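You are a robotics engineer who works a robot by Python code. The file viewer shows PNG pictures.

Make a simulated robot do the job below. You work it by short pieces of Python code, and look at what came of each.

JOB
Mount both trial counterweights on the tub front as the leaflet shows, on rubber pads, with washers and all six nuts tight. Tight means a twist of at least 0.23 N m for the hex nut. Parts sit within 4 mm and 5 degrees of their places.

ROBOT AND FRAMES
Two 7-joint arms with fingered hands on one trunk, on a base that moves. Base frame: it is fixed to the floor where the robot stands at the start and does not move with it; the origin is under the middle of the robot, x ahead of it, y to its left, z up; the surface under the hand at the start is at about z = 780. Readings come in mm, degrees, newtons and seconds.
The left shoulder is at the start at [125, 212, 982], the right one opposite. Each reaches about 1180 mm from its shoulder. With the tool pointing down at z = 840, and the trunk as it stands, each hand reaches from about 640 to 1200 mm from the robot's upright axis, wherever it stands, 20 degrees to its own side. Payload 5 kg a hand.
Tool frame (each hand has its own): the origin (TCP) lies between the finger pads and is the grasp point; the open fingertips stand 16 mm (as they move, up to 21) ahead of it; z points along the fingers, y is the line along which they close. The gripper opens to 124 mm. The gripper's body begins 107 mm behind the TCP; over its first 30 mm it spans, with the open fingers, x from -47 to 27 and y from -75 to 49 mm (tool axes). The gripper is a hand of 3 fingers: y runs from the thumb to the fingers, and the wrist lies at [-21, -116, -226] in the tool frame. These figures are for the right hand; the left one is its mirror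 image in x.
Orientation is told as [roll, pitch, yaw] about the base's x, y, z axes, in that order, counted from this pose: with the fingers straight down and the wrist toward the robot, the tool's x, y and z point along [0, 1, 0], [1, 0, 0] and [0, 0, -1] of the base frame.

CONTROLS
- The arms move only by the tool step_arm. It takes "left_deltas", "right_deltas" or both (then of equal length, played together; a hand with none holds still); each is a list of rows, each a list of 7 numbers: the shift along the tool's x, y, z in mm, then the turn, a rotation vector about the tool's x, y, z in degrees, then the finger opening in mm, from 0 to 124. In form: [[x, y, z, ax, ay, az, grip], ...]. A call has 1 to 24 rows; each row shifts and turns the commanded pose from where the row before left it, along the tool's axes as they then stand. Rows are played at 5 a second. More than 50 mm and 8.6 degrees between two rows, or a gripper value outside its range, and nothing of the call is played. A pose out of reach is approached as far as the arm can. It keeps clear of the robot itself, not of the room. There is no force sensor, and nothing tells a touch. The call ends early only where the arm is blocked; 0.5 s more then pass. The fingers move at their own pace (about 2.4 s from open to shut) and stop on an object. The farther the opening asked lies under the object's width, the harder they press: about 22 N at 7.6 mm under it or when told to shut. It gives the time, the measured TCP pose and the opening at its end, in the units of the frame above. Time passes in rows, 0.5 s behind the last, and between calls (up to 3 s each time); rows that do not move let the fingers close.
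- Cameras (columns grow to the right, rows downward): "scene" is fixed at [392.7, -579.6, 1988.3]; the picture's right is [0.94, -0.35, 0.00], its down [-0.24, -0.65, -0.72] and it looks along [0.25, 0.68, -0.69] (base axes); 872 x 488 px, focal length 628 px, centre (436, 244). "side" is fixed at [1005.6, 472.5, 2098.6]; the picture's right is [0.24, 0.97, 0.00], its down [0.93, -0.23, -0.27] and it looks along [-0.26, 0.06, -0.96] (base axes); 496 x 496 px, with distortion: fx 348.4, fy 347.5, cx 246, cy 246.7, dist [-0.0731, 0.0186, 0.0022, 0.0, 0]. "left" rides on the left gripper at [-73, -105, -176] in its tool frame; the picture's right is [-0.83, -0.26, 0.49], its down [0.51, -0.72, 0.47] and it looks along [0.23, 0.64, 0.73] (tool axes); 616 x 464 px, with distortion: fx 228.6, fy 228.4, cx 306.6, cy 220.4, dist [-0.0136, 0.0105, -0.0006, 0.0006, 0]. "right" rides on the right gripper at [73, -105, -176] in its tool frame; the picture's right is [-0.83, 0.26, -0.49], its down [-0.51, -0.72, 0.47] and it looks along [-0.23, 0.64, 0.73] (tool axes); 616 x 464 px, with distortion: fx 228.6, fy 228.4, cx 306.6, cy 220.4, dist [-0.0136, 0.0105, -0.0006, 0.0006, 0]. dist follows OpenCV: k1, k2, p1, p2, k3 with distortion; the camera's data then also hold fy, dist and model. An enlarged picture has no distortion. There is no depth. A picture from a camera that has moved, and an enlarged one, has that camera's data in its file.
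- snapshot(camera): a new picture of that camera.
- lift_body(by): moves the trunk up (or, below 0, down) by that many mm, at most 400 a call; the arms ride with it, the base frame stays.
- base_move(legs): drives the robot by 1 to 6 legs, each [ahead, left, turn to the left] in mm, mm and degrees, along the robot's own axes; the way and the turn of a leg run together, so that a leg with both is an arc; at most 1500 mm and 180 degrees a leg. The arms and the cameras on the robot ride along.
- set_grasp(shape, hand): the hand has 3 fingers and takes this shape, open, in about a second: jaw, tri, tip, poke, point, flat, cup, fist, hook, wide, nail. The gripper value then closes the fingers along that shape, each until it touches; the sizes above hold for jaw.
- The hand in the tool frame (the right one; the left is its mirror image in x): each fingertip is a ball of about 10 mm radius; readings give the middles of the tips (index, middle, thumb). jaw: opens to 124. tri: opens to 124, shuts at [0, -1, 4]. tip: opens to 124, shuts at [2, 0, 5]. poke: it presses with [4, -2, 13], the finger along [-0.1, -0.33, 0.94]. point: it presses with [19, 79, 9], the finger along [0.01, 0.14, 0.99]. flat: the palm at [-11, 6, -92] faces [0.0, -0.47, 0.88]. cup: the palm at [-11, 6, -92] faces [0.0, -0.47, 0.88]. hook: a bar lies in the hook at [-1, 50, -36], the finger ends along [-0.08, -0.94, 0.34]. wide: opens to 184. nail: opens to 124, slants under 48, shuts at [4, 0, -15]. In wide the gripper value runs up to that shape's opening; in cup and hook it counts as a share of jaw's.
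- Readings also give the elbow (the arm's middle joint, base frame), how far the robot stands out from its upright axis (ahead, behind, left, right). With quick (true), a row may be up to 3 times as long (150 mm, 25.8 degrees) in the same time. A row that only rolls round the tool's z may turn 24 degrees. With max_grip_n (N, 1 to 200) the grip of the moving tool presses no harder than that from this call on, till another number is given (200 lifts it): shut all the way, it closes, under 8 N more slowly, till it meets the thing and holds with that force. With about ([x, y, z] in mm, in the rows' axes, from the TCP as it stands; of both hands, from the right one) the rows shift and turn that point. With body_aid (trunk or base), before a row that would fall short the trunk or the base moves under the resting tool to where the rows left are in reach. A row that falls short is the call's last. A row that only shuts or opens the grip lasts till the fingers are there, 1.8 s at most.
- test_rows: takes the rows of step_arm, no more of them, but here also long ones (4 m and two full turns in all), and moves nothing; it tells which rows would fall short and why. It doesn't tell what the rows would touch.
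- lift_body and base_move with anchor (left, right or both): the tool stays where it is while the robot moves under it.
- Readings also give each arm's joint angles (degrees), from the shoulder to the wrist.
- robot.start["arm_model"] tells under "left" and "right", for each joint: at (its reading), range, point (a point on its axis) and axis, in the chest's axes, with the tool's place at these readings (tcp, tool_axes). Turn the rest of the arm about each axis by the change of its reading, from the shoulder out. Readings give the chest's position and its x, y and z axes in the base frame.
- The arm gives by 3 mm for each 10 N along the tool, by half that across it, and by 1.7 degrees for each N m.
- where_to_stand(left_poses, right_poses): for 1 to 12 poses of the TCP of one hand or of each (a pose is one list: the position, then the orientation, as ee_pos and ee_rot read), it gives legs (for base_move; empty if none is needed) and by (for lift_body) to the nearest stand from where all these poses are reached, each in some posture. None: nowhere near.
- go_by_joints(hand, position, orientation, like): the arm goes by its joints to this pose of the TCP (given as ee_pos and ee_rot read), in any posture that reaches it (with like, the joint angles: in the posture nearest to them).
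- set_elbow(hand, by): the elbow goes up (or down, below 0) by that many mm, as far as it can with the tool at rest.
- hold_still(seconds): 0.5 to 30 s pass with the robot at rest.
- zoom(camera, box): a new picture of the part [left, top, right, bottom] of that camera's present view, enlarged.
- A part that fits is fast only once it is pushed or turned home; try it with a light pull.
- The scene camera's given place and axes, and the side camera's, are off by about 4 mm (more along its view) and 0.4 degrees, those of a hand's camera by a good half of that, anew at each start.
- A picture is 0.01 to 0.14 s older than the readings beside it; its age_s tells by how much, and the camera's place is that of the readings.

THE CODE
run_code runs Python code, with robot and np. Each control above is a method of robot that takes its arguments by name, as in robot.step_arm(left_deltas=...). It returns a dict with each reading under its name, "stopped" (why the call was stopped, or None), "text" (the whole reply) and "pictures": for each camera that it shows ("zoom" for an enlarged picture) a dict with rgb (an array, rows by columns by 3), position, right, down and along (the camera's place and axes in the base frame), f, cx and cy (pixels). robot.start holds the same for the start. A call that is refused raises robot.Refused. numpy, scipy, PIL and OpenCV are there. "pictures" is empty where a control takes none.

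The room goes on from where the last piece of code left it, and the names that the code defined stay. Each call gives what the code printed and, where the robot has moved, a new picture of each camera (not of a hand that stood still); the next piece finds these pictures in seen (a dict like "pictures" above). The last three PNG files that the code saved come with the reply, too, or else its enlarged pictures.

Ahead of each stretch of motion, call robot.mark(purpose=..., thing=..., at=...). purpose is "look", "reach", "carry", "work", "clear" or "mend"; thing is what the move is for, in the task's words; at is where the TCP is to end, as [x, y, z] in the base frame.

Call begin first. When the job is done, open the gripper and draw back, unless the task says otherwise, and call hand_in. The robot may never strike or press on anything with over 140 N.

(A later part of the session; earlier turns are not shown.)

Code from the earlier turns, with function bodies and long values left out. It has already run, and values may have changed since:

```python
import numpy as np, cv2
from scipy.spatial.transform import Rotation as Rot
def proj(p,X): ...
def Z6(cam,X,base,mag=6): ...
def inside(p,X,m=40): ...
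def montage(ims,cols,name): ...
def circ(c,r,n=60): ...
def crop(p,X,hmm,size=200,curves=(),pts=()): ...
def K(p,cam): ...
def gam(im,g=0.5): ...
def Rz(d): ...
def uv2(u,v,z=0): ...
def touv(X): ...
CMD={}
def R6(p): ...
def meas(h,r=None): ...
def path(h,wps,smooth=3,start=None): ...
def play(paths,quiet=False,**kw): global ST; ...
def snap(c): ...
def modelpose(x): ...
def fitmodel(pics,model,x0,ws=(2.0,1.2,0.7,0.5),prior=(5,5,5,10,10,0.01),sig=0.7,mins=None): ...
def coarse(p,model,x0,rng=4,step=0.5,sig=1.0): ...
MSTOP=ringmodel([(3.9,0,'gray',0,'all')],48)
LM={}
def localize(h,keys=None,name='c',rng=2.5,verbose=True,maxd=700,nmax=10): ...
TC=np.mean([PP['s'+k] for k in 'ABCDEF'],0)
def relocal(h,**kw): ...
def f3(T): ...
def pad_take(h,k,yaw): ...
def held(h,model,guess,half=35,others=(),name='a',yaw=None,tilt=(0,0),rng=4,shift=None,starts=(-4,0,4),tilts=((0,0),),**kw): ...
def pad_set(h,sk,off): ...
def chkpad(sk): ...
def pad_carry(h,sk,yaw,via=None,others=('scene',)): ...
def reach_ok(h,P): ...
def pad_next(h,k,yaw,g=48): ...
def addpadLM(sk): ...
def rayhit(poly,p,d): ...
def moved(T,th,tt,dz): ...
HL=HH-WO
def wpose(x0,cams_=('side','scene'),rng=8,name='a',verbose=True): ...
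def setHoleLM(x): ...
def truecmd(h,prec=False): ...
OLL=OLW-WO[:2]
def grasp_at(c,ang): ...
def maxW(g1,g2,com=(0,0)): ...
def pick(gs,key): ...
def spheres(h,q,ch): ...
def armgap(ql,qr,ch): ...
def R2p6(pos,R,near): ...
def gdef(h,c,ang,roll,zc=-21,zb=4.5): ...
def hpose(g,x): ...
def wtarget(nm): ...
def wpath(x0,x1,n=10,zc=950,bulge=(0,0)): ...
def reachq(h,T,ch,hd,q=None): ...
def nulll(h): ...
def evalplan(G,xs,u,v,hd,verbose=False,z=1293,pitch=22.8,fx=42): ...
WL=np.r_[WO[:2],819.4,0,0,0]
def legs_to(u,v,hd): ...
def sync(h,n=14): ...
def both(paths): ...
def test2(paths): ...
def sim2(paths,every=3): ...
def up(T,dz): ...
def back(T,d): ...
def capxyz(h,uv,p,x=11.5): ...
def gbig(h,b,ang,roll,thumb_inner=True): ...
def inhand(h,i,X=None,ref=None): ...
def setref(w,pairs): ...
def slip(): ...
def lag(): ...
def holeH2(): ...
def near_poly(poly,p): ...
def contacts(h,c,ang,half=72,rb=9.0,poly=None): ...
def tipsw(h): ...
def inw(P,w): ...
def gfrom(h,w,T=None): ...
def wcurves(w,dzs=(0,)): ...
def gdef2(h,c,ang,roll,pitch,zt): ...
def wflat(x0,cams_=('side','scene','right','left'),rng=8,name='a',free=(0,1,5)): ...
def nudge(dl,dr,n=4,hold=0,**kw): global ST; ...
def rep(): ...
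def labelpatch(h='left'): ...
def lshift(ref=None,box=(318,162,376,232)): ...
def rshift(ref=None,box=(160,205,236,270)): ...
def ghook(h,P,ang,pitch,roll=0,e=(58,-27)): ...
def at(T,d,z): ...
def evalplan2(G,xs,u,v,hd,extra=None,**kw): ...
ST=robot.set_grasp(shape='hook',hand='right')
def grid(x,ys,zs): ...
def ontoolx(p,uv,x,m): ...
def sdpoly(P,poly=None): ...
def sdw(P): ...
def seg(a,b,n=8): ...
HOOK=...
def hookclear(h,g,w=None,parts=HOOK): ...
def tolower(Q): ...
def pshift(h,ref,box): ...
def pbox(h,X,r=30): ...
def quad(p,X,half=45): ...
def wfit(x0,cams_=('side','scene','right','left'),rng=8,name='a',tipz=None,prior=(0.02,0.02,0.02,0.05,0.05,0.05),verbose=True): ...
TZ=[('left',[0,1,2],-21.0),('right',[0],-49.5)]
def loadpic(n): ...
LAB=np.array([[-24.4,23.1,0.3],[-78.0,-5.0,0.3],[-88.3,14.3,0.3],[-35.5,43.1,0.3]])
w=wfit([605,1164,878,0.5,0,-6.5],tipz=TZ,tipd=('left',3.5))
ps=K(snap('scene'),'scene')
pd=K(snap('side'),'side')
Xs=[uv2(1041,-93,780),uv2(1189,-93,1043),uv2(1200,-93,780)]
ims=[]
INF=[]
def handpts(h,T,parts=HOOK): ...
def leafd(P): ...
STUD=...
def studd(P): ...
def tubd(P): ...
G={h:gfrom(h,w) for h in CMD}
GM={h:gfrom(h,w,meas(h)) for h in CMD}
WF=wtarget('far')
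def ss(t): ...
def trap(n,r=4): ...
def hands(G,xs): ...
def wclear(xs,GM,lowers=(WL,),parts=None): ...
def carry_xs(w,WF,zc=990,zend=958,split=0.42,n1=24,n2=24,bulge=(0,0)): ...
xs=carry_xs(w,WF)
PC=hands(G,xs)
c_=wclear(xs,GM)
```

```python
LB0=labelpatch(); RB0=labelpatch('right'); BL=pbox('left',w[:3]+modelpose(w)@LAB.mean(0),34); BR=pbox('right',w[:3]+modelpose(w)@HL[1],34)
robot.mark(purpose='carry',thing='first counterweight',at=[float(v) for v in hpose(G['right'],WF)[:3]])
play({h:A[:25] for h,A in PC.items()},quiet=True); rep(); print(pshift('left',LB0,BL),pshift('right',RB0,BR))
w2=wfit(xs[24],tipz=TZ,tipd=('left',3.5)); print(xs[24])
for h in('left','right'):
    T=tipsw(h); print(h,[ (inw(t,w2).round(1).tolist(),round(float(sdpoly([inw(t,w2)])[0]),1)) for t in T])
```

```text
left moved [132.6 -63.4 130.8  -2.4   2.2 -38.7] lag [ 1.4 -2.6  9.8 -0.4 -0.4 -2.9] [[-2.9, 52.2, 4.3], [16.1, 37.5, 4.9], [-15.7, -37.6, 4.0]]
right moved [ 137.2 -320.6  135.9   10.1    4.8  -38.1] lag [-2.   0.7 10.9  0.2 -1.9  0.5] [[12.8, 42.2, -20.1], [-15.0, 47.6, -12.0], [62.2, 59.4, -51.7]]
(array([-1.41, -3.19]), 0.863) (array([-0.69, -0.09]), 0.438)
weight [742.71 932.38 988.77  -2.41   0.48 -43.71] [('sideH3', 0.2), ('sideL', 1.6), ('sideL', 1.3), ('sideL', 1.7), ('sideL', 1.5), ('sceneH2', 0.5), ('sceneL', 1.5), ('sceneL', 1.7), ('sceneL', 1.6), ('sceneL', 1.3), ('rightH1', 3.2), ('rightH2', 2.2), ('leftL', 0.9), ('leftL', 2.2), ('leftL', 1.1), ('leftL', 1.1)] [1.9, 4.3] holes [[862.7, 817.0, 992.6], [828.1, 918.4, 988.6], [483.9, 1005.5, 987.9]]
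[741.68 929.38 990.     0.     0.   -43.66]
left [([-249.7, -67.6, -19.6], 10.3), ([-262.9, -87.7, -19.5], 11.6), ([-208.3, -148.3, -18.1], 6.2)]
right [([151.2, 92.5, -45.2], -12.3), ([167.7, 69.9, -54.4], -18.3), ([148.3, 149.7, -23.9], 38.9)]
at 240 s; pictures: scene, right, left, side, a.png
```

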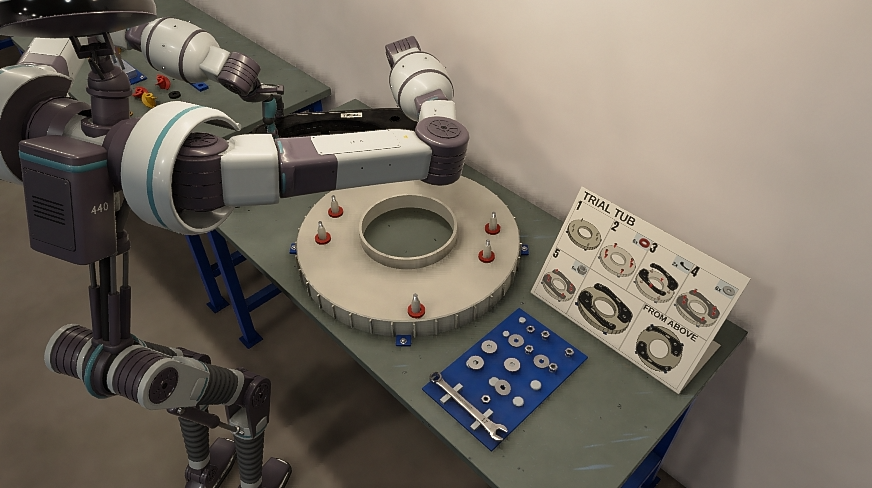

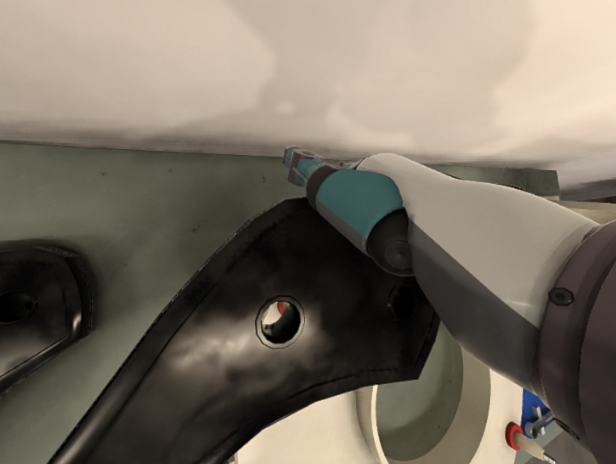

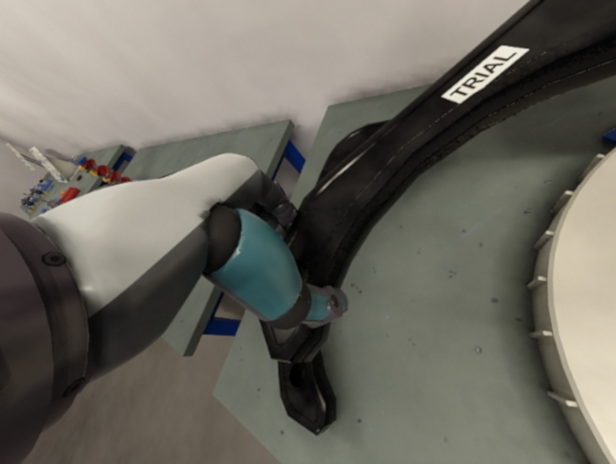

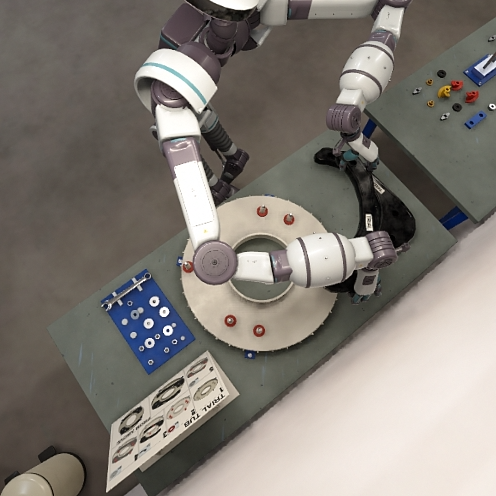

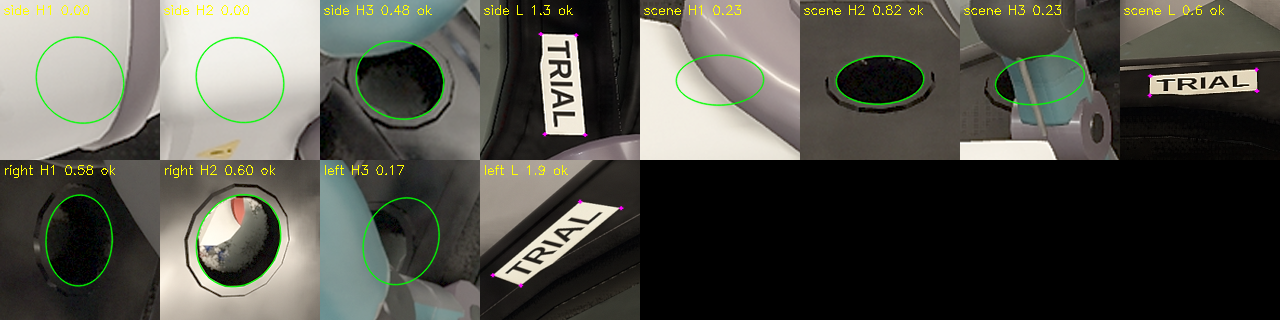

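```python
w2[3:5]*=0.75
G={h:gfrom(h,w2) for h in CMD}; GM={h:gfrom(h,w2,meas(h)) for h in CMD}
s=trap(24,5); k=np.arange(25); xs2=w2+(WF-w2)*s[:,None]; xs2[:,2]=w2[2]+(957-w2[2])*ss((k-16)/8); xs2[:,3:5]=np.outer(1-ss(k/12),w2[3:5])
PC=hands(G,xs2); c_=wclear(xs2,GM); print(c_.min(0).round(0)); assert c_.min()>10
play(PC,quiet=True); rep()
w3=wfit(xs2[-1],tipz=[('left',[0,1,2],-20.0),('right',[0],-46.5)],tipd=('left',3)); print(xs2[-1])
def holeerr(w,keys):
    H=w[:3]+(HL+[0,0,-40])@modelpose(w).T
    print('hole bottoms - studs',{k:(H[i]-np.r_[STUD[k],900.6]).round(1).tolist() for i,k in enumerate(keys)})
holeerr(w3,'EDC')
```

```text
[ 16.  33. 499. 150. 139.  21.  38.  54. 253.]
left moved [ 471.5 -218.   104.3    1.1    2.   -90.2] lag [-1.4 -5.4  5.3 -0.5  0.  -2.7] [[-2.9, 52.2, 4.3], [16.1, 37.5, 4.9], [-15.7, -37.6, 4.0]]
right moved [ 240.8 -721.9  103.5   29.4   -6.8  -88.9] lag [ 0.7 -1.9 11.  -1.6 -1.7  0.4] [[11.3, 41.9, -20.4], [-14.9, 46.0, -11.5], [62.2, 59.4, -51.7]]
weight [924.27 608.59 958.     0.85  -0.96 -95.5 ] [('sideL', 1.4), ('sideL', 2.1), ('sideL', 1.8), ('sideL', 1.6), ('sceneH3', 0.3), ('rightH1', 1.9), ('rightH2', 1.7), ('leftL', 1.1), ('leftL', 1.4), ('leftL', 0.9), ('leftL', 0.9)] [1.4, 1.4] holes [[907.8, 442.9, 955.3], [966.1, 532.8, 957.6], [821.6, 857.1, 960.0]]
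[927.08 607.54 957.    -0.     0.   -94.98]
hole bottoms - studs {'E': [-3.6, 2.0, 14.7], 'D': [-3.0, 1.3, 17.0], 'C': [0.2, 2.4, 19.4]}
at 245 s; pictures: scene, right, left, side, a.png
```

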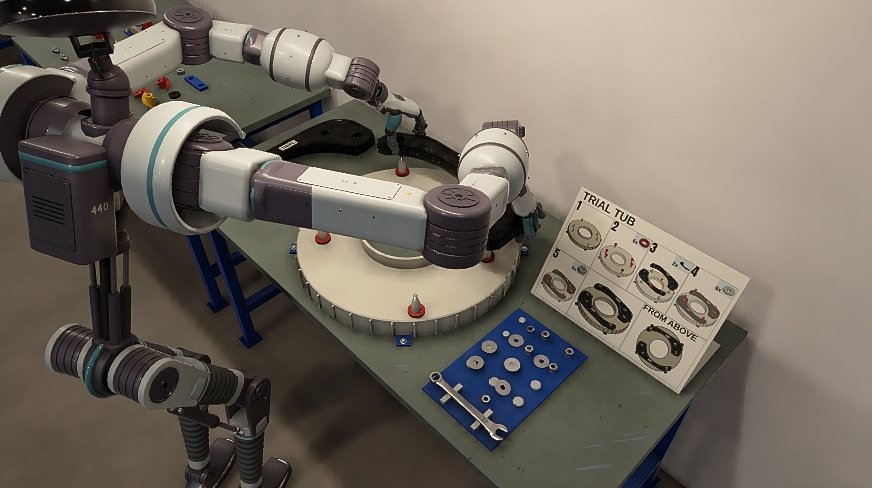

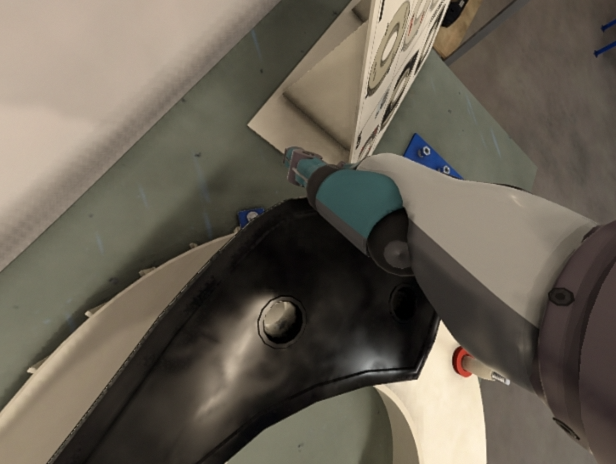

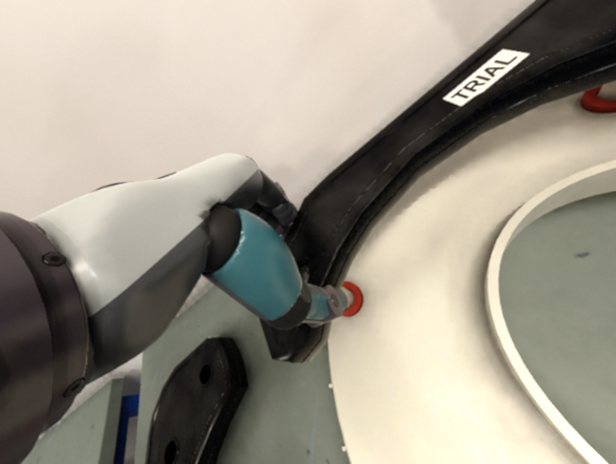

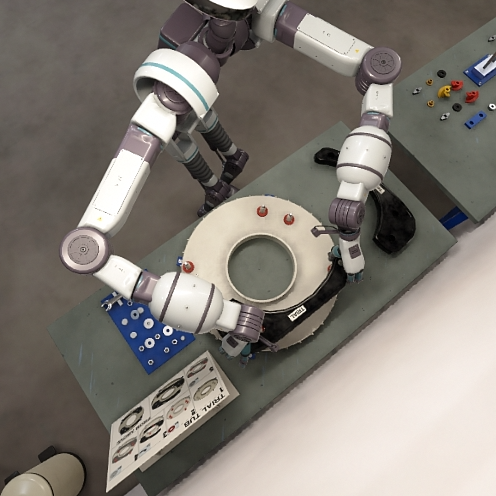

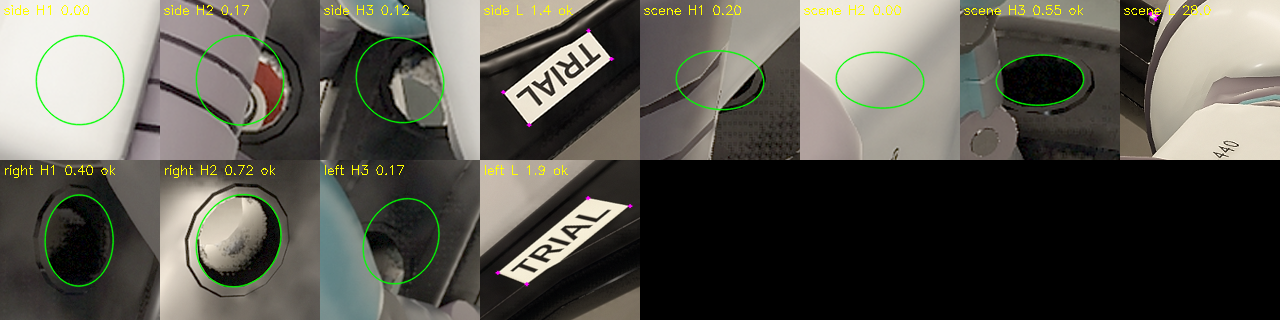

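```python
ims=[]
def holeviews(w,keys,lst,hm=26,sz=300):
    ims=[]
    for cam,i in lst:
        base=K(snap(cam),cam); X=w[:3]+modelpose(w)@HL[i]
        if not inside(base,X,5): continue
        p=K(Z6(cam,X,base,6 if cam in('side','scene') else 3),cam); p=dict(p,rgb=gam(p['rgb'],0.6))
        im=crop(p,X,hm,sz,curves=[circ(X,13.5)],pts=[np.r_[STUD[keys[i]],900.6]])[0]; cv2.putText(im,'%s %s'%(cam,keys[i]),(3,14),0,0.5,(255,255,0),1); ims.append(im)
    return ims
ims=holeviews(w3,'EDC',[('side',1),('side',2),('scene',2),('right',1)])
w3c=w3.copy(); w3c[3:5]*=0.6
G={h:gfrom(h,w3c) for h in CMD}
t1=up(WF,957-887.4-6); t2=up(WF,920-887.4)
xs3=np.vstack([w3c+(t1-w3c)*a for a in(0,0.3,0.75)]+[t1+(t2-t1)*a for a in np.linspace(0,1,7)])
play(hands(G,xs3),quiet=True); rep()
w4=wfit(xs3[-1],tipz=[('left',[0,1,2],-19.5),('right',[0],-46)],tipd=('left',3),name=None); holeerr(w4,'EDC')
ims+=holeviews(w4,'EDC',[('side',1),('side',2),('scene',2),('right',1)]); montage(ims,4,'a')
```

```text
left moved [ 472.1 -221.4   65.3    0.7    2.5  -89.6] lag [-1.4 -4.   5.1 -0.6  0.  -2.8] [[-2.9, 52.2, 4.3], [16.1, 37.5, 4.9], [-15.7, -37.6, 4.0]]
right moved [ 245.4 -723.2   66.6   28.6   -6.   -88.5] lag [-0.3 -1.6 10.5 -1.4 -1.7  0.4] [[11.4, 41.9, -20.0], [-15.6, 47.2, -11.9], [62.2, 59.4, -51.7]]
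weight [926.96 607.85 920.27   0.83  -1.61 -94.85] [('sideL', 1.5), ('sideL', 2.1), ('sideL', 1.8), ('sideL', 1.6), ('sceneH3', 0.1), ('rightH1', 3.4), ('rightH2', 3.9), ('leftL', 0.7), ('leftL', 1.8), ('leftL', 0.6), ('leftL', 0.6)] [0.6, 0.5] holes [[912.3, 442.0, 917.5], [969.7, 532.5, 920.4], [821.5, 855.2, 920.9]]
hole bottoms - studs {'E': [1.5, 1.0, -23.1], 'D': [1.0, 1.0, -20.2], 'C': [0.6, 0.5, -19.7]}
at 247 s; pictures: scene, right, left, side, a.png
```

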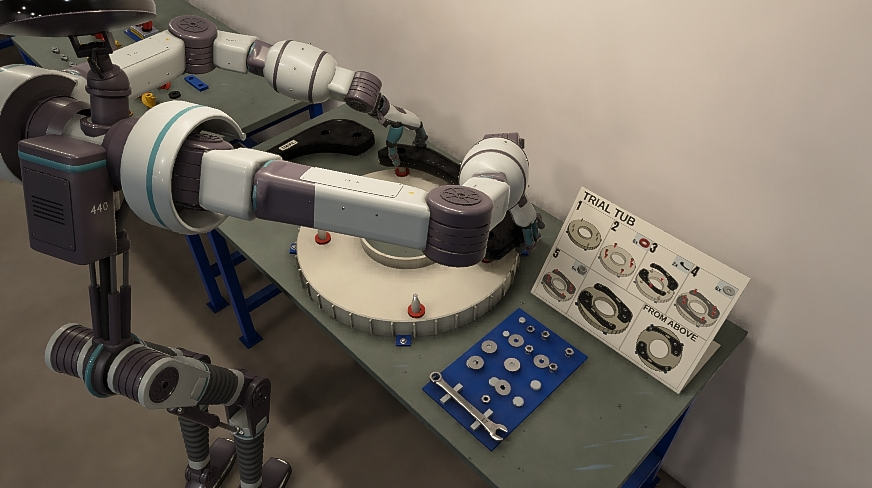

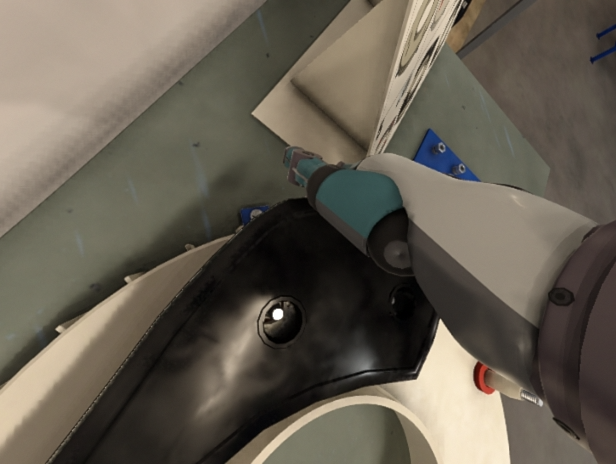

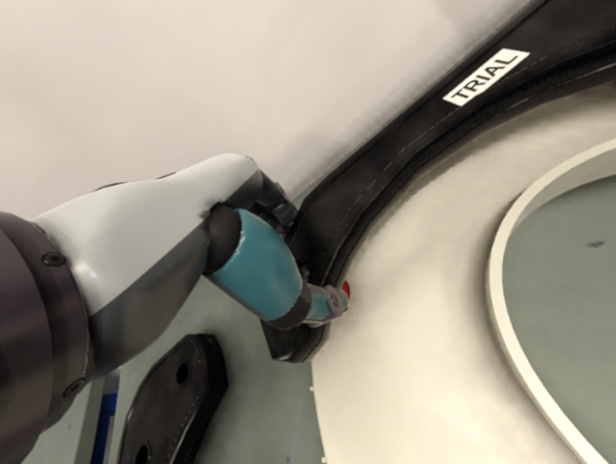

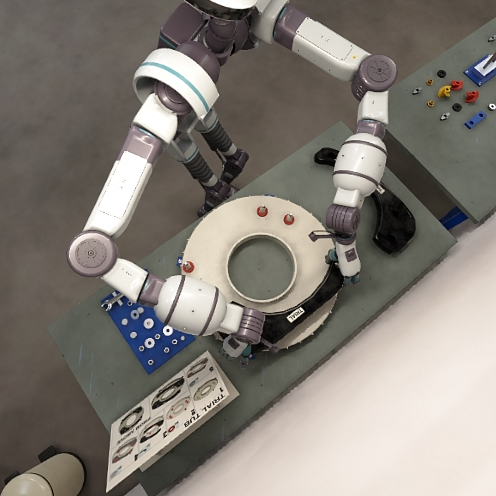

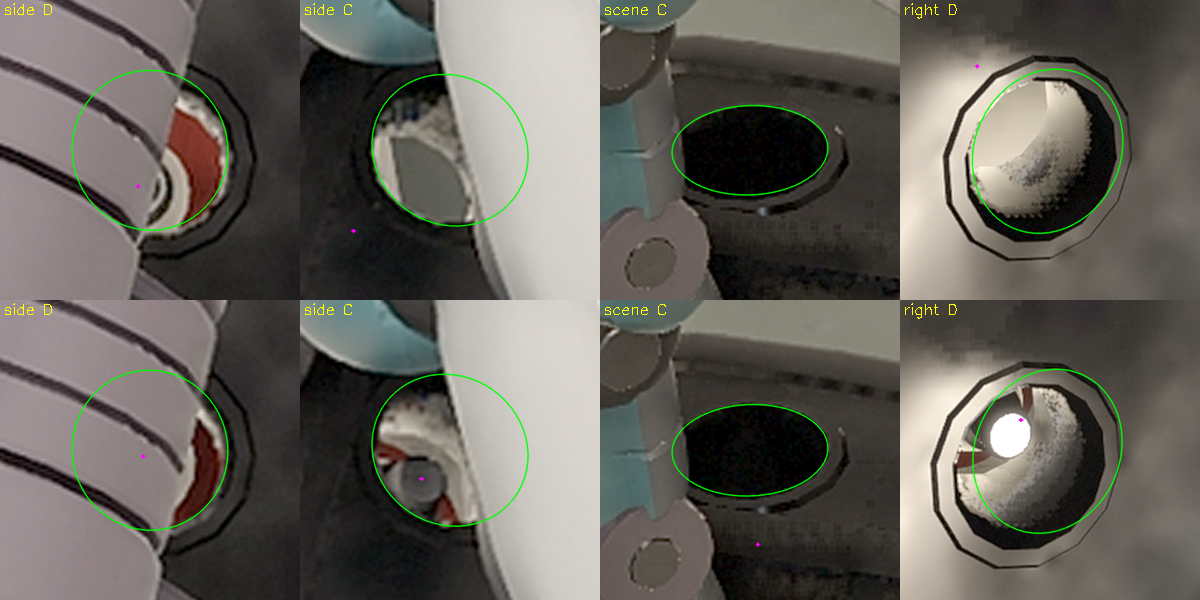

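```python
print(list(LM))
for k in list(LM):
    if k[0]=='H' or k in('bC','bD','bE','pC','pD','pE'): LM.pop(k)
tcr,Rcr,dr=localize('right',name='b')
def tubd(P):
    r=np.linalg.norm(P[:,:2]-TC[:2],axis=1)
    return np.minimum(np.hypot(np.maximum(r-295,0),np.maximum(P[:,2]-839.4,0)),np.hypot(np.maximum(r-301.5,0),np.maximum(P[:,2]-830,0)))
Tm=meas('right'); Tm[:3]=tcr
IB=np.array([11.5,42.3,-20.2]); print('index in weight',inw(Tm[:3]+R6(Tm)@IB,w4),'abs',Tm[:3]+R6(Tm)@IB)
def hookpose(h,T0,wf,ball,dyaw,droll,dpitch):
    s=1 if h=='right' else -1
    R=Rz(dyaw)@R6(T0)@Rot.from_euler('y',-droll*s,degrees=True).as_matrix()@Rot.from_euler('x',dpitch,degrees=True).as_matrix()
    return R2p6(wf[:3]+modelpose(wf)@np.array(ball,float)-R@(IB*[s,1,1]),R,T0[5]+dyaw)
NM=np.array(sum([[k]*len(P) for k,(P,r) in HOOK.items()],[])+['hand']*5)
def hookgaps(h,T,wf,dz=0):
    P,r=handpts(h,T); Q=inw(P,up(wf,dz)); dw=sdw(Q)-r; dt=tubd(P)-r
    isI=np.char.startswith(NM,'i_'); isM=np.char.startswith(NM,'m_'); isT=np.char.startswith(NM,'thumb')
    return dict(iW=dw[isI].min(),mW=dw[isM].min(),tW=dw[isT].min(),iT=dt[isI].min(),mT=dt[isM].min(),leaf=(leafd(P)-r).min(),plan=(sdpoly(Q[isI|isM])-r[isI|isM]).min())
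pr=lambda d:{k:round(float(v),1) for k,v in d.items()}
print('now',pr(hookgaps('right',Tm,w4)))
n52=np.array([0.616,0.788]); t52=np.array([-0.788,0.616]); E0=np.array([161,100.3])
for tg in(0,8):
  for dy,dro,dp in((0,0,0),(15,10,0),(10,14,0),(15,14,-8),(20,10,-8),(20,8,0),(10,10,-10)):
    T=hookpose('right',Tm,WF,np.r_[E0+3*n52+tg*t52,-49.3],dy,dro,dp); T2=hookpose('right',Tm,WF,np.r_[E0+15*n52+tg*t52,-49.3],dy,dro,dp)
    g2=hookgaps('right',T2,WF); print(tg,dy,dro,dp,pr(hookgaps('right',T,WF)),'| out leaf',round(g2['leaf'],1),'plan',round(g2['plan'],1))
```

```text
['sA', 'sB', 'sC', 'sD', 'sE', 'sF', 'w0', 'w1', 'w2', 'w3', 'w4', 'n0', 'n1', 'n2', 'n3', 'n4', 'n5', 'H1', 'H2', 'H3']
localize right shift [ 0.9  -3.15 -0.15] +- [0.32 0.18 0.75] {'sD': 0.3} tool [975.64 484.53 872.87] -cmd [  0.55  -0.41 -11.54]
index in weight [152.38  93.05 -46.51] abs [1008.09  448.81  873.72]
now {'iW': -3.7, 'mW': 3.6, 'tW': -1.0, 'iT': 20.9, 'mT': 13.9, 'leaf': 31.8, 'plan': -30.4}
0 0 0 0 {'iW': -0.1, 'mW': 7.4, 'tW': 3.3, 'iT': -2.0, 'mT': -10.0, 'leaf': 15.1, 'plan': -16.5} | out leaf 4.3 plan -5.2
0 15 10 0 {'iW': -0.1, 'mW': 4.3, 'tW': -2.1, 'iT': -2.0, 'mT': -4.6, 'leaf': 16.7, 'plan': -11.3} | out leaf 10.3 plan 0.7
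0 10 14 0 {'iW': -0.1, 'mW': 2.1, 'tW': -0.1, 'iT': -2.0, 'mT': -3.7, 'leaf': 16.0, 'plan': -11.4} | out leaf 9.9 plan 0.6
0 15 14 -8 {'iW': -0.1, 'mW': 3.4, 'tW': -9.5, 'iT': -2.0, 'mT': -2.0, 'leaf': 19.7, 'plan': -10.2} | out leaf 13.2 plan 1.8
0 20 10 -8 {'iW': -0.1, 'mW': 5.6, 'tW': -8.9, 'iT': -2.0, 'mT': -2.0, 'leaf': 20.0, 'plan': -10.1} | out leaf 13.9 plan 1.9
0 20 8 0 {'iW': -0.1, 'mW': 5.8, 'tW': -3.6, 'iT': -2.0, 'mT': -3.7, 'leaf': 18.4, 'plan': -11.2} | out leaf 11.5 plan 0.8
0 10 10 -10 {'iW': -0.2, 'mW': 3.6, 'tW': -7.5, 'iT': -2.0, 'mT': -4.7, 'leaf': 17.6, 'plan': -10.0} | out leaf 9.1 plan 2.0
8 0 0 0 {'iW': -0.1, 'mW': 7.4, 'tW': 5.5, 'iT': -1.5, 'mT': -10.0, 'leaf': 18.6, 'plan': -17.2} | out leaf 9.2 plan -5.2
8 15 10 0 {'iW': -0.1, 'mW': 3.9, 'tW': 0.4, 'iT': -2.0, 'mT': -3.9, 'leaf': 22.9, 'plan': -11.3} | out leaf 16.7 plan 0.7
8 10 14 0 {'iW': -0.1, 'mW': 1.7, 'tW': 2.7, 'iT': -1.8, 'mT': -3.4, 'leaf': 22.1, 'plan': -11.4} | out leaf 16.6 plan 0.6
8 15 14 -8 {'iW': -0.1, 'mW': 2.9, 'tW': -7.5, 'iT': -2.0, 'mT': -2.0, 'leaf': 25.7, 'plan': -10.2} | out leaf 20.1 plan 1.8
8 20 10 -8 {'iW': -0.1, 'mW': 5.2, 'tW': -7.9, 'iT': -2.0, 'mT': -2.0, 'leaf': 26.2, 'plan': -10.1} | out leaf 20.5 plan 1.9
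8 20 8 0 {'iW': -0.1, 'mW': 5.5, 'tW': -1.4, 'iT': -2.0, 'mT': -2.8, 'leaf': 24.5, 'plan': -11.2} | out leaf 17.7 plan 0.8
8 10 10 -10 {'iW': -0.2, 'mW': 3.2, 'tW': -5.7, 'iT': -2.0, 'mT': -4.2, 'leaf': 22.7, 'plan': -10.0} | out leaf 15.4 plan 2.0
at 247 s; pictures: b.png
```

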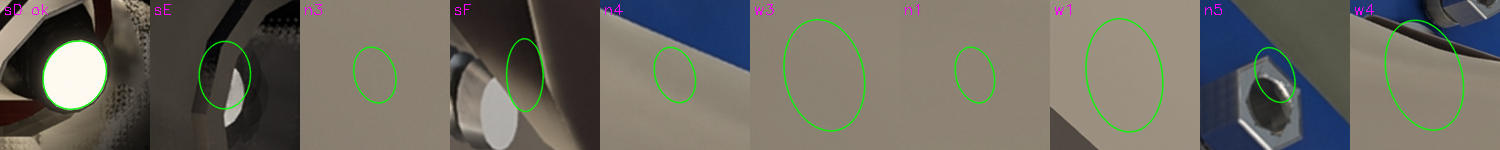

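```python
Tm=meas('right'); Tc0=CMD['right'][:6].copy(); Rlag=R6(Tc0)@R6(Tm).T; plag=Tc0[:3]-Tm[:3]
b0=inw(Tm[:3]+R6(Tm)@IB,WF)+[1.5,1,0]; print(b0,(b0[:2]-E0)@n52,(b0[:2]-E0)@t52)
def hookcmd(h,dr_,dt_,z,dy,dro,load=1.0,T0=None,wf=None,b=None):
    T=hookpose(h,Tm,WF if wf is None else wf,np.r_[b0[:2]-[1.5,1]+dr_*n52+dt_*t52,z],dy,dro,0)
    Rl=Rot.from_rotvec(load*Rot.from_matrix(Rlag).as_rotvec()).as_matrix()
    return R2p6(T[:3]+plag*load,Rl@R6(T),T[5])
print(hookcmd('right',0,0,b0[2],0,0)-Tc0)
S1=hookcmd('right',0,0,-28.5,0,3)
Lseat=CMD['left'][:6]+[0,0,-35,0,0,0]
robot.mark(purpose='carry',thing='first counterweight',at=[float(v) for v in S1[:3]])
play({'left':path('left',[(Lseat,None,4.5)],smooth=2),'right':path('right',[(S1,None,4,8,7)],smooth=2)},quiet=True); rep()
def ballstate(h,wf):
    T=tipsw(h); Q=inw(T[:2],wf); print(h,'balls in seat frame',Q.round(1).tolist(),'edge',sdpoly(Q).round(1),'radius',np.linalg.norm(T[:2,:2]-TC[:2],axis=1).round(1),'tub gap',(tubd(T[:2])-10).round(1))
ballstate('right',WF)
w5=wfit(np.r_[WF[:2],896,-2,0,WF[5]],tipz=[('left',[0,1,2],-19.5),('right',[0],-46)],tipd=('left',3),name=None); holeerr(w5,'EDC')
montage(holeviews(w5,'EDC',[('side',2),('scene',2),('right',1),('right',0)]),4,'a')
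```

```text
[150.66  95.07 -12.65] -10.488385132026227 4.925118280967671
[ 0. -0.  0. -0. -0.  0.]
left moved [ 470.8 -221.8   32.5    0.4    2.9  -89.5] lag [-0.1 -3.6  2.9 -0.3 -0.3 -2.9] [[-2.9, 52.2, 4.3], [15.7, 36.6, 4.4], [-15.7, -37.6, 4.0]]
right moved [ 243.5 -725.    51.9   27.    -3.6  -88. ] lag [ 0.8 -0.5 10.  -1.4 -1.4  0.5] [[11.8, 43.5, -20.7], [-13.9, 45.2, -12.8], [62.2, 59.4, -51.7]]
right balls in seat frame [[151.4, 93.9, -27.8], [164.9, 71.3, -33.5]] edge [-11.1 -20.1] radius [294.5 280.6] tub gap [10.2  4.5]
weight [926.12 607.37 898.25  -1.39  -2.12 -94.72] [('sideL', 1.0), ('sideL', 1.7), ('sideL', 1.4), ('sideL', 1.2), ('rightH1', 2.3), ('rightH2', 2.3), ('leftL', 0.4), ('leftL', 1.5), ('leftL', 0.2), ('leftL', 0.4)] [0.2, 0.5] holes [[911.8, 441.5, 901.8], [968.9, 532.2, 901.7], [820.3, 854.4, 888.3]]
hole bottoms - studs {'E': [1.3, -1.0, -38.8], 'D': [0.6, -0.9, -38.9], 'C': [-0.3, -1.9, -52.2]}
at 249 s; pictures: scene, right, left, side, a.png
```

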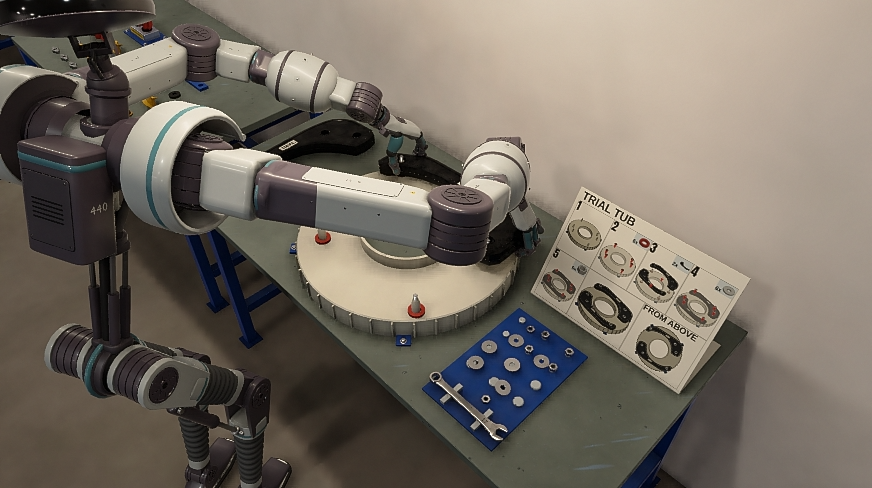

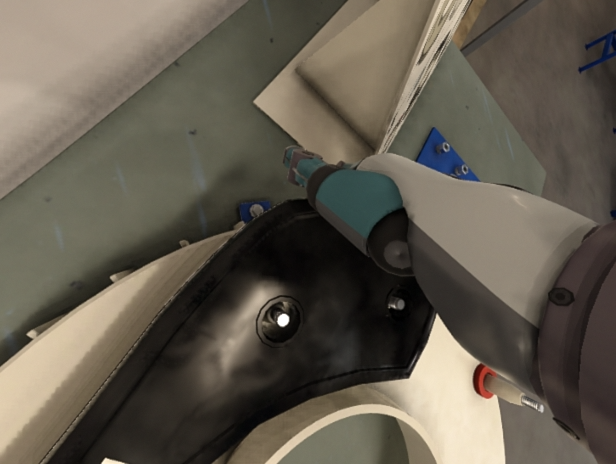

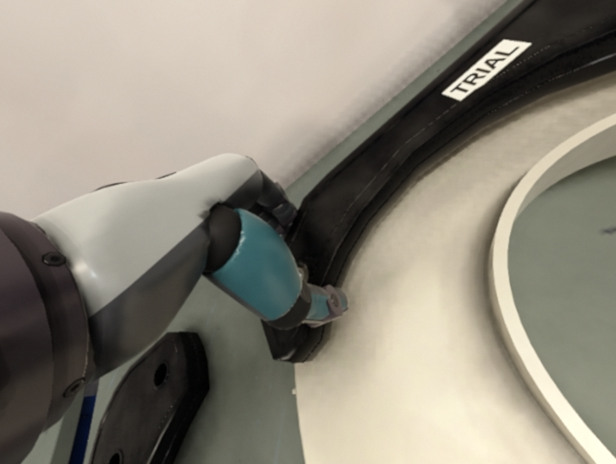

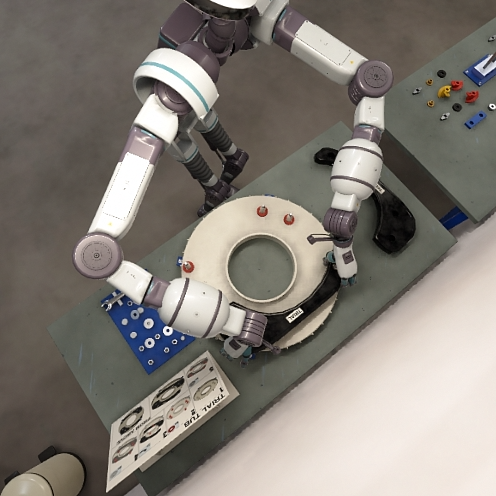

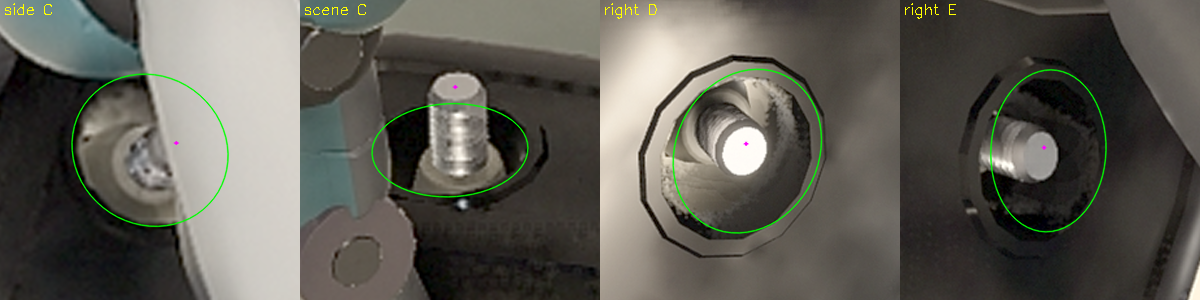

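```python
KEYS=[(4,0,-32,3,7,1),(10,0.5,-35,6,10,1),(16,1,-38.5,9,12,1),(20,1,-43,10,12,0.75),(23,1,-46,10,12,0.35),(25,1,-47,10,12,0.0)]
wps=[(hookcmd('right',*k_),None,50,8,2) for k_ in KEYS]
for k_ in KEYS:
    T=hookpose('right',Tm,WF,np.r_[b0[:2]-[1.5,1]+k_[0]*n52+k_[1]*t52,k_[2]],k_[3],k_[4],0); print(k_,pr(hookgaps('right',T,WF)))
PRs=path('right',wps,smooth=2); PLs=path('left',[(CMD['left'][:6]+[0,1,-2.5,0,0,0],None,50,8,4)],smooth=1)
robot.mark(purpose='carry',thing='first counterweight',at=[float(v) for v in PRs[-1][:3]])
play({'left':PLs,'right':PRs},quiet=True); rep(); ballstate('right',WF)
w6=wfit(WF,tipz=[('left',[0,1,2],-19.5)],tipd=('left',3),name='b'); holeerr(w6,'EDC')
montage(holeviews(w6,'EDC',[('side',1),('scene',2),('right',1),('right',0)]),4,'a')
```

```text
(4, 0, -32, 3, 7, 1) {'iW': -17.9, 'mW': -13.0, 'tW': 12.0, 'iT': 4.0, 'mT': -1.3, 'leaf': 26.1, 'plan': -26.0}
(10, 0.5, -35, 6, 10, 1) {'iW': -12.1, 'mW': -11.3, 'tW': 10.2, 'iT': 3.0, 'mT': -1.2, 'leaf': 20.2, 'plan': -18.4}
(16, 1, -38.5, 9, 12, 1) {'iW': -6.1, 'mW': -6.7, 'tW': 9.6, 'iT': 1.9, 'mT': -1.1, 'leaf': 16.8, 'plan': -10.8}
(20, 1, -43, 10, 12, 0.75) {'iW': -1.5, 'mW': -0.5, 'tW': 9.2, 'iT': 4.5, 'mT': -0.4, 'leaf': 15.7, 'plan': -6.5}
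(23, 1, -46, 10, 12, 0.35) {'iW': 2.5, 'mW': 3.7, 'tW': 10.2, 'iT': 3.5, 'mT': 0.9, 'leaf': 15.1, 'plan': -3.5}
(25, 1, -47, 10, 12, 0.0) {'iW': 4.7, 'mW': 5.9, 'tW': 11.4, 'iT': 4.1, 'mT': 0.6, 'leaf': 14.5, 'plan': -1.5}
left moved [ 472.1 -221.8   31.8    0.1    3.2  -89.8] lag [-1.4 -2.6  1.1 -0.1 -0.6 -2.6] [[-2.8, 52.7, 4.6], [15.9, 37.7, 4.7], [-16.0, -37.7, 3.5]]
right moved [ 255.3 -748.9   35.1   17.9    6.9  -75.9] lag [ 1.1 -0.1 -0.1  0.1 -0.2 -0. ] [[12.0, 41.9, -20.0], [-14.0, 47.4, -11.6], [62.2, 59.4, -51.7]]
right balls in seat frame [[163.1, 113.3, -47.1], [184.7, 96.2, -50.7]] edge [11.4 11.2] radius [317.1 312. ] tub gap [8.7 2.5]
weight [925.9  604.61 886.82   0.8   -1.24 -95.47] [('sideL', 0.1), ('sideL', 1.5), ('sideL', 0.8), ('sideL', 0.1), ('rightH1', 1.0), ('leftL', 0.4), ('leftL', 1.1), ('leftL', 0.7), ('leftL', 0.1)] [-0.0] holes [[909.5, 438.9, 884.2], [967.8, 528.9, 886.7], [823.1, 853.1, 888.1]]
hole bottoms - studs {'E': [-1.6, -2.0, -56.4], 'D': [-1.1, -2.7, -53.9], 'C': [1.9, -1.6, -52.5]}
at 253 s; pictures: scene, right, side, b.png, a.png
```

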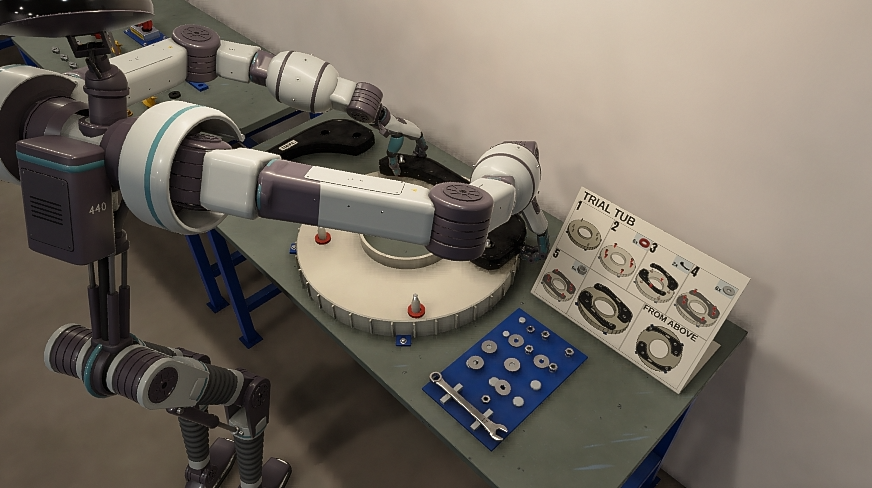

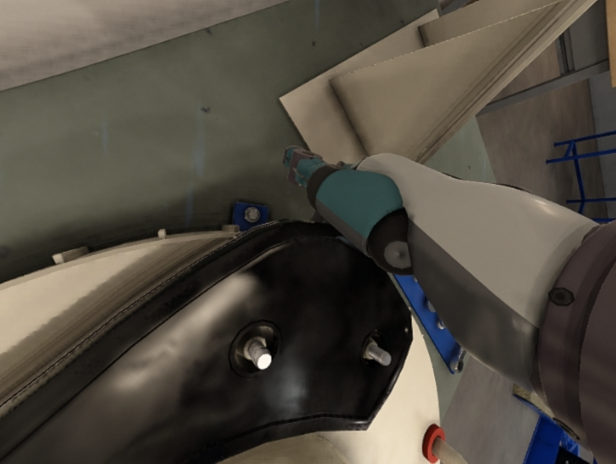

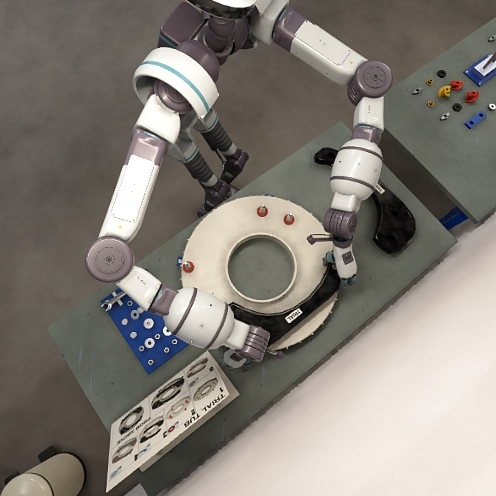

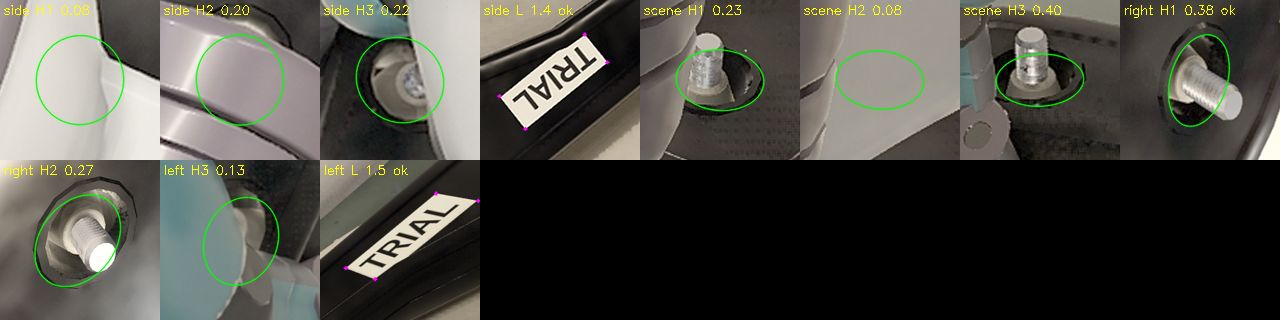

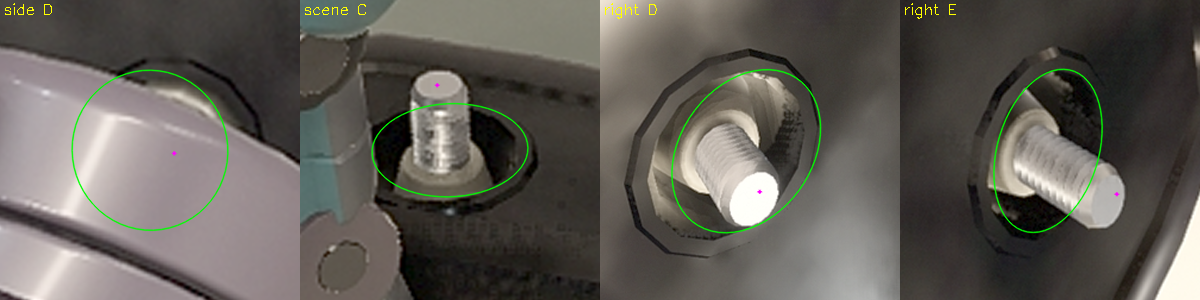

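```python
ims=[]; ZP={}
for cam,k_ in(('right','D'),('right','E'),('scene','C'),('scene','E'),('side','C'),('left','C')):
    base=K(snap(cam),cam); X=np.r_[STUD[k_],887.4]
    p=K(Z6(cam,X,base,6),cam); p=dict(p,rgb=gam(p['rgb'],0.55)); ZP[cam,k_]=p
    S=np.r_[STUD[k_],900.6]; y0,_=coarse(p,MSTOP,np.r_[S,0,0,0],4,step=0.35); y,fr=fitmodel([p],MSTOP,y0,ws=(0.9,0.6,0.5),prior=(5,5,0.001,0.001,0.001,0.001))
    d=(y[:3]-S) if fr>0.45 else np.zeros(3); print(cam,k_,d.round(2),round(fr,2))
    # top-down rectification at the weight's top, centred on the stud's axis
    g=np.linspace(-24,24,432); gx,gy=np.meshgrid(g,-g); P=np.stack([gx,gy,0*gx],-1).reshape(-1,3)+X+d
    uv_=proj(p,P).reshape(432,432,2).astype(np.float32)-0.5; im=cv2.remap(p['rgb'],uv_[...,0],uv_[...,1],cv2.INTER_CUBIC)
    for r_ in(13.5,16.5): cv2.circle(im,(216,216),int(r_*9),(0,255,0),1,cv2.LINE_AA)
    cv2.putText(im,cam+' '+k_,(3,14),0,0.5,(255,255,0),1); ims.append(im)
montage(ims,3,'a')
```

```text
right D [-0.57  1.11  0.  ] 1.0
right E [0.13 2.16 0.  ] 0.62
scene C [0.35 0.09 0.  ] 0.83
scene E [0.24 0.23 0.  ] 0.85
side C [0. 0. 0.] 0.23
left C [0. 0. 0.] 0.0
at 253 s; pictures: a.png
```

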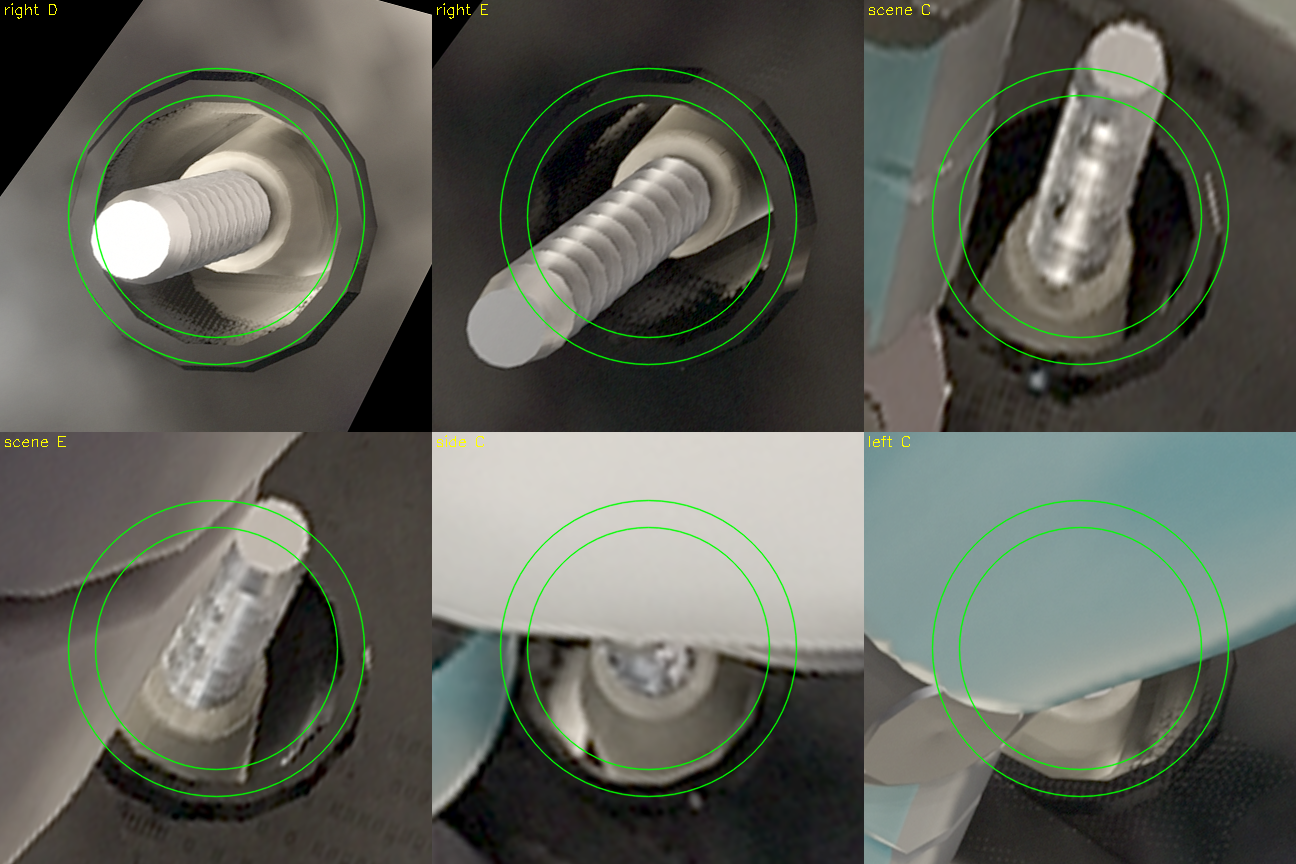

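```python
WN=wtarget('near'); print(WN)
for ang,pit,roll,P_ in((60,20,0,(165,97)),(55,20,0,(165,97)),(65,20,0,(160,101)),(60,20,0,(156,104)),(60,20,3,(156,104)),(55,21,0,(150,109)),(65,21,0,(150,109))):
    g=ghook('left',P_,ang,pit,-roll,e=(55.5,-36.5))
    Q=g['t']+np.array([[-11.5,42.3,-20.2],[15,47.5,-12.5]])@g['R'].T; hc=hookclear('left',g)
    print(ang,pit,roll,P_,{k:hc[k] for k in('i_dist','i_mid','m_dist','m_mid','thumb','thumb2')},'balls',Q.round(0).tolist(),sdpoly(Q).round(1),'radius',np.linalg.norm(Q[:,:2]-[27.1,-173.1],axis=1).round(0))
base=K(snap('side'),'side'); X=uv2(1150,1000,779.4); p=K(Z6('side',X,base,3),'side')
Ls=[np.array([uv2(u_,v_,779.4) for u_ in np.linspace(800,1330,12)]) for v_ in(965,1080)]+[np.array([uv2(1320,v_,779.4) for v_ in np.linspace(700,1200,12)])]
ims=[crop(p,X,260,600,curves=Ls+wcurves(WL))[0]]
base=K(snap('scene'),'scene'); p=K(Z6('scene',X,base,4),'scene'); ims.append(crop(p,X,260,600,curves=Ls+wcurves(WL))[0]); montage(ims,2,'a')
```

```text
[577.41 583.54 887.4    0.     0.    85.03]
60 20 0 (165, 97) {'i_dist': -0.7, 'i_mid': 1.7, 'm_dist': 8.5, 'm_mid': 5.7, 'thumb': -6.6, 'thumb2': -4.4} balls [[169.0, 74.0, -51.0], [147.0, 89.0, -60.0]] [-15.2 -17.4] radius [285. 288.]
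55 20 0 (165, 97) {'i_dist': -0.8, 'i_mid': 0.6, 'm_dist': 8.5, 'm_mid': 6.6, 'thumb': -9.2, 'thumb2': -4.4} balls [[167.0, 74.0, -51.0], [147.0, 91.0, -60.0]] [-17.1 -16.5] radius [284. 290.]
65 20 0 (160, 101) {'i_dist': -0.6, 'i_mid': 2.7, 'm_dist': 8.3, 'm_mid': 5.0, 'thumb': -5.7, 'thumb2': -4.4} balls [[166.0, 78.0, -51.0], [143.0, 92.0, -60.0]] [-14.3 -18.1] radius [287. 289.]
60 20 0 (156, 104) {'i_dist': -0.7, 'i_mid': 1.6, 'm_dist': 8.5, 'm_mid': 6.9, 'thumb': -9.7, 'thumb2': -4.4} balls [[160.0, 81.0, -51.0], [138.0, 96.0, -60.0]] [-16.  -15.4] radius [287. 291.]
60 20 3 (156, 104) {'i_dist': 0.1, 'i_mid': 2.0, 'm_dist': 7.9, 'm_mid': 6.7, 'thumb': -10.2, 'thumb2': -6.5} balls [[159.0, 81.0, -52.0], [137.0, 97.0, -59.0]] [-16.1 -15.1] radius [287. 291.]
55 21 0 (150, 109) {'i_dist': -0.7, 'i_mid': 0.7, 'm_dist': 8.8, 'm_mid': 10.1, 'thumb': -12.5, 'thumb2': -4.1} balls [[152.0, 86.0, -50.0], [131.0, 102.0, -60.0]] [-17.4 -11.2] radius [287. 295.]
65 21 0 (150, 109) {'i_dist': -0.6, 'i_mid': 2.7, 'm_dist': 8.7, 'm_mid': 8.9, 'thumb': -8.0, 'thumb2': -4.1} balls [[156.0, 86.0, -50.0], [133.0, 99.0, -60.0]] [-14.3 -13.8] radius [290. 292.]
at 253 s; pictures: a.png
```

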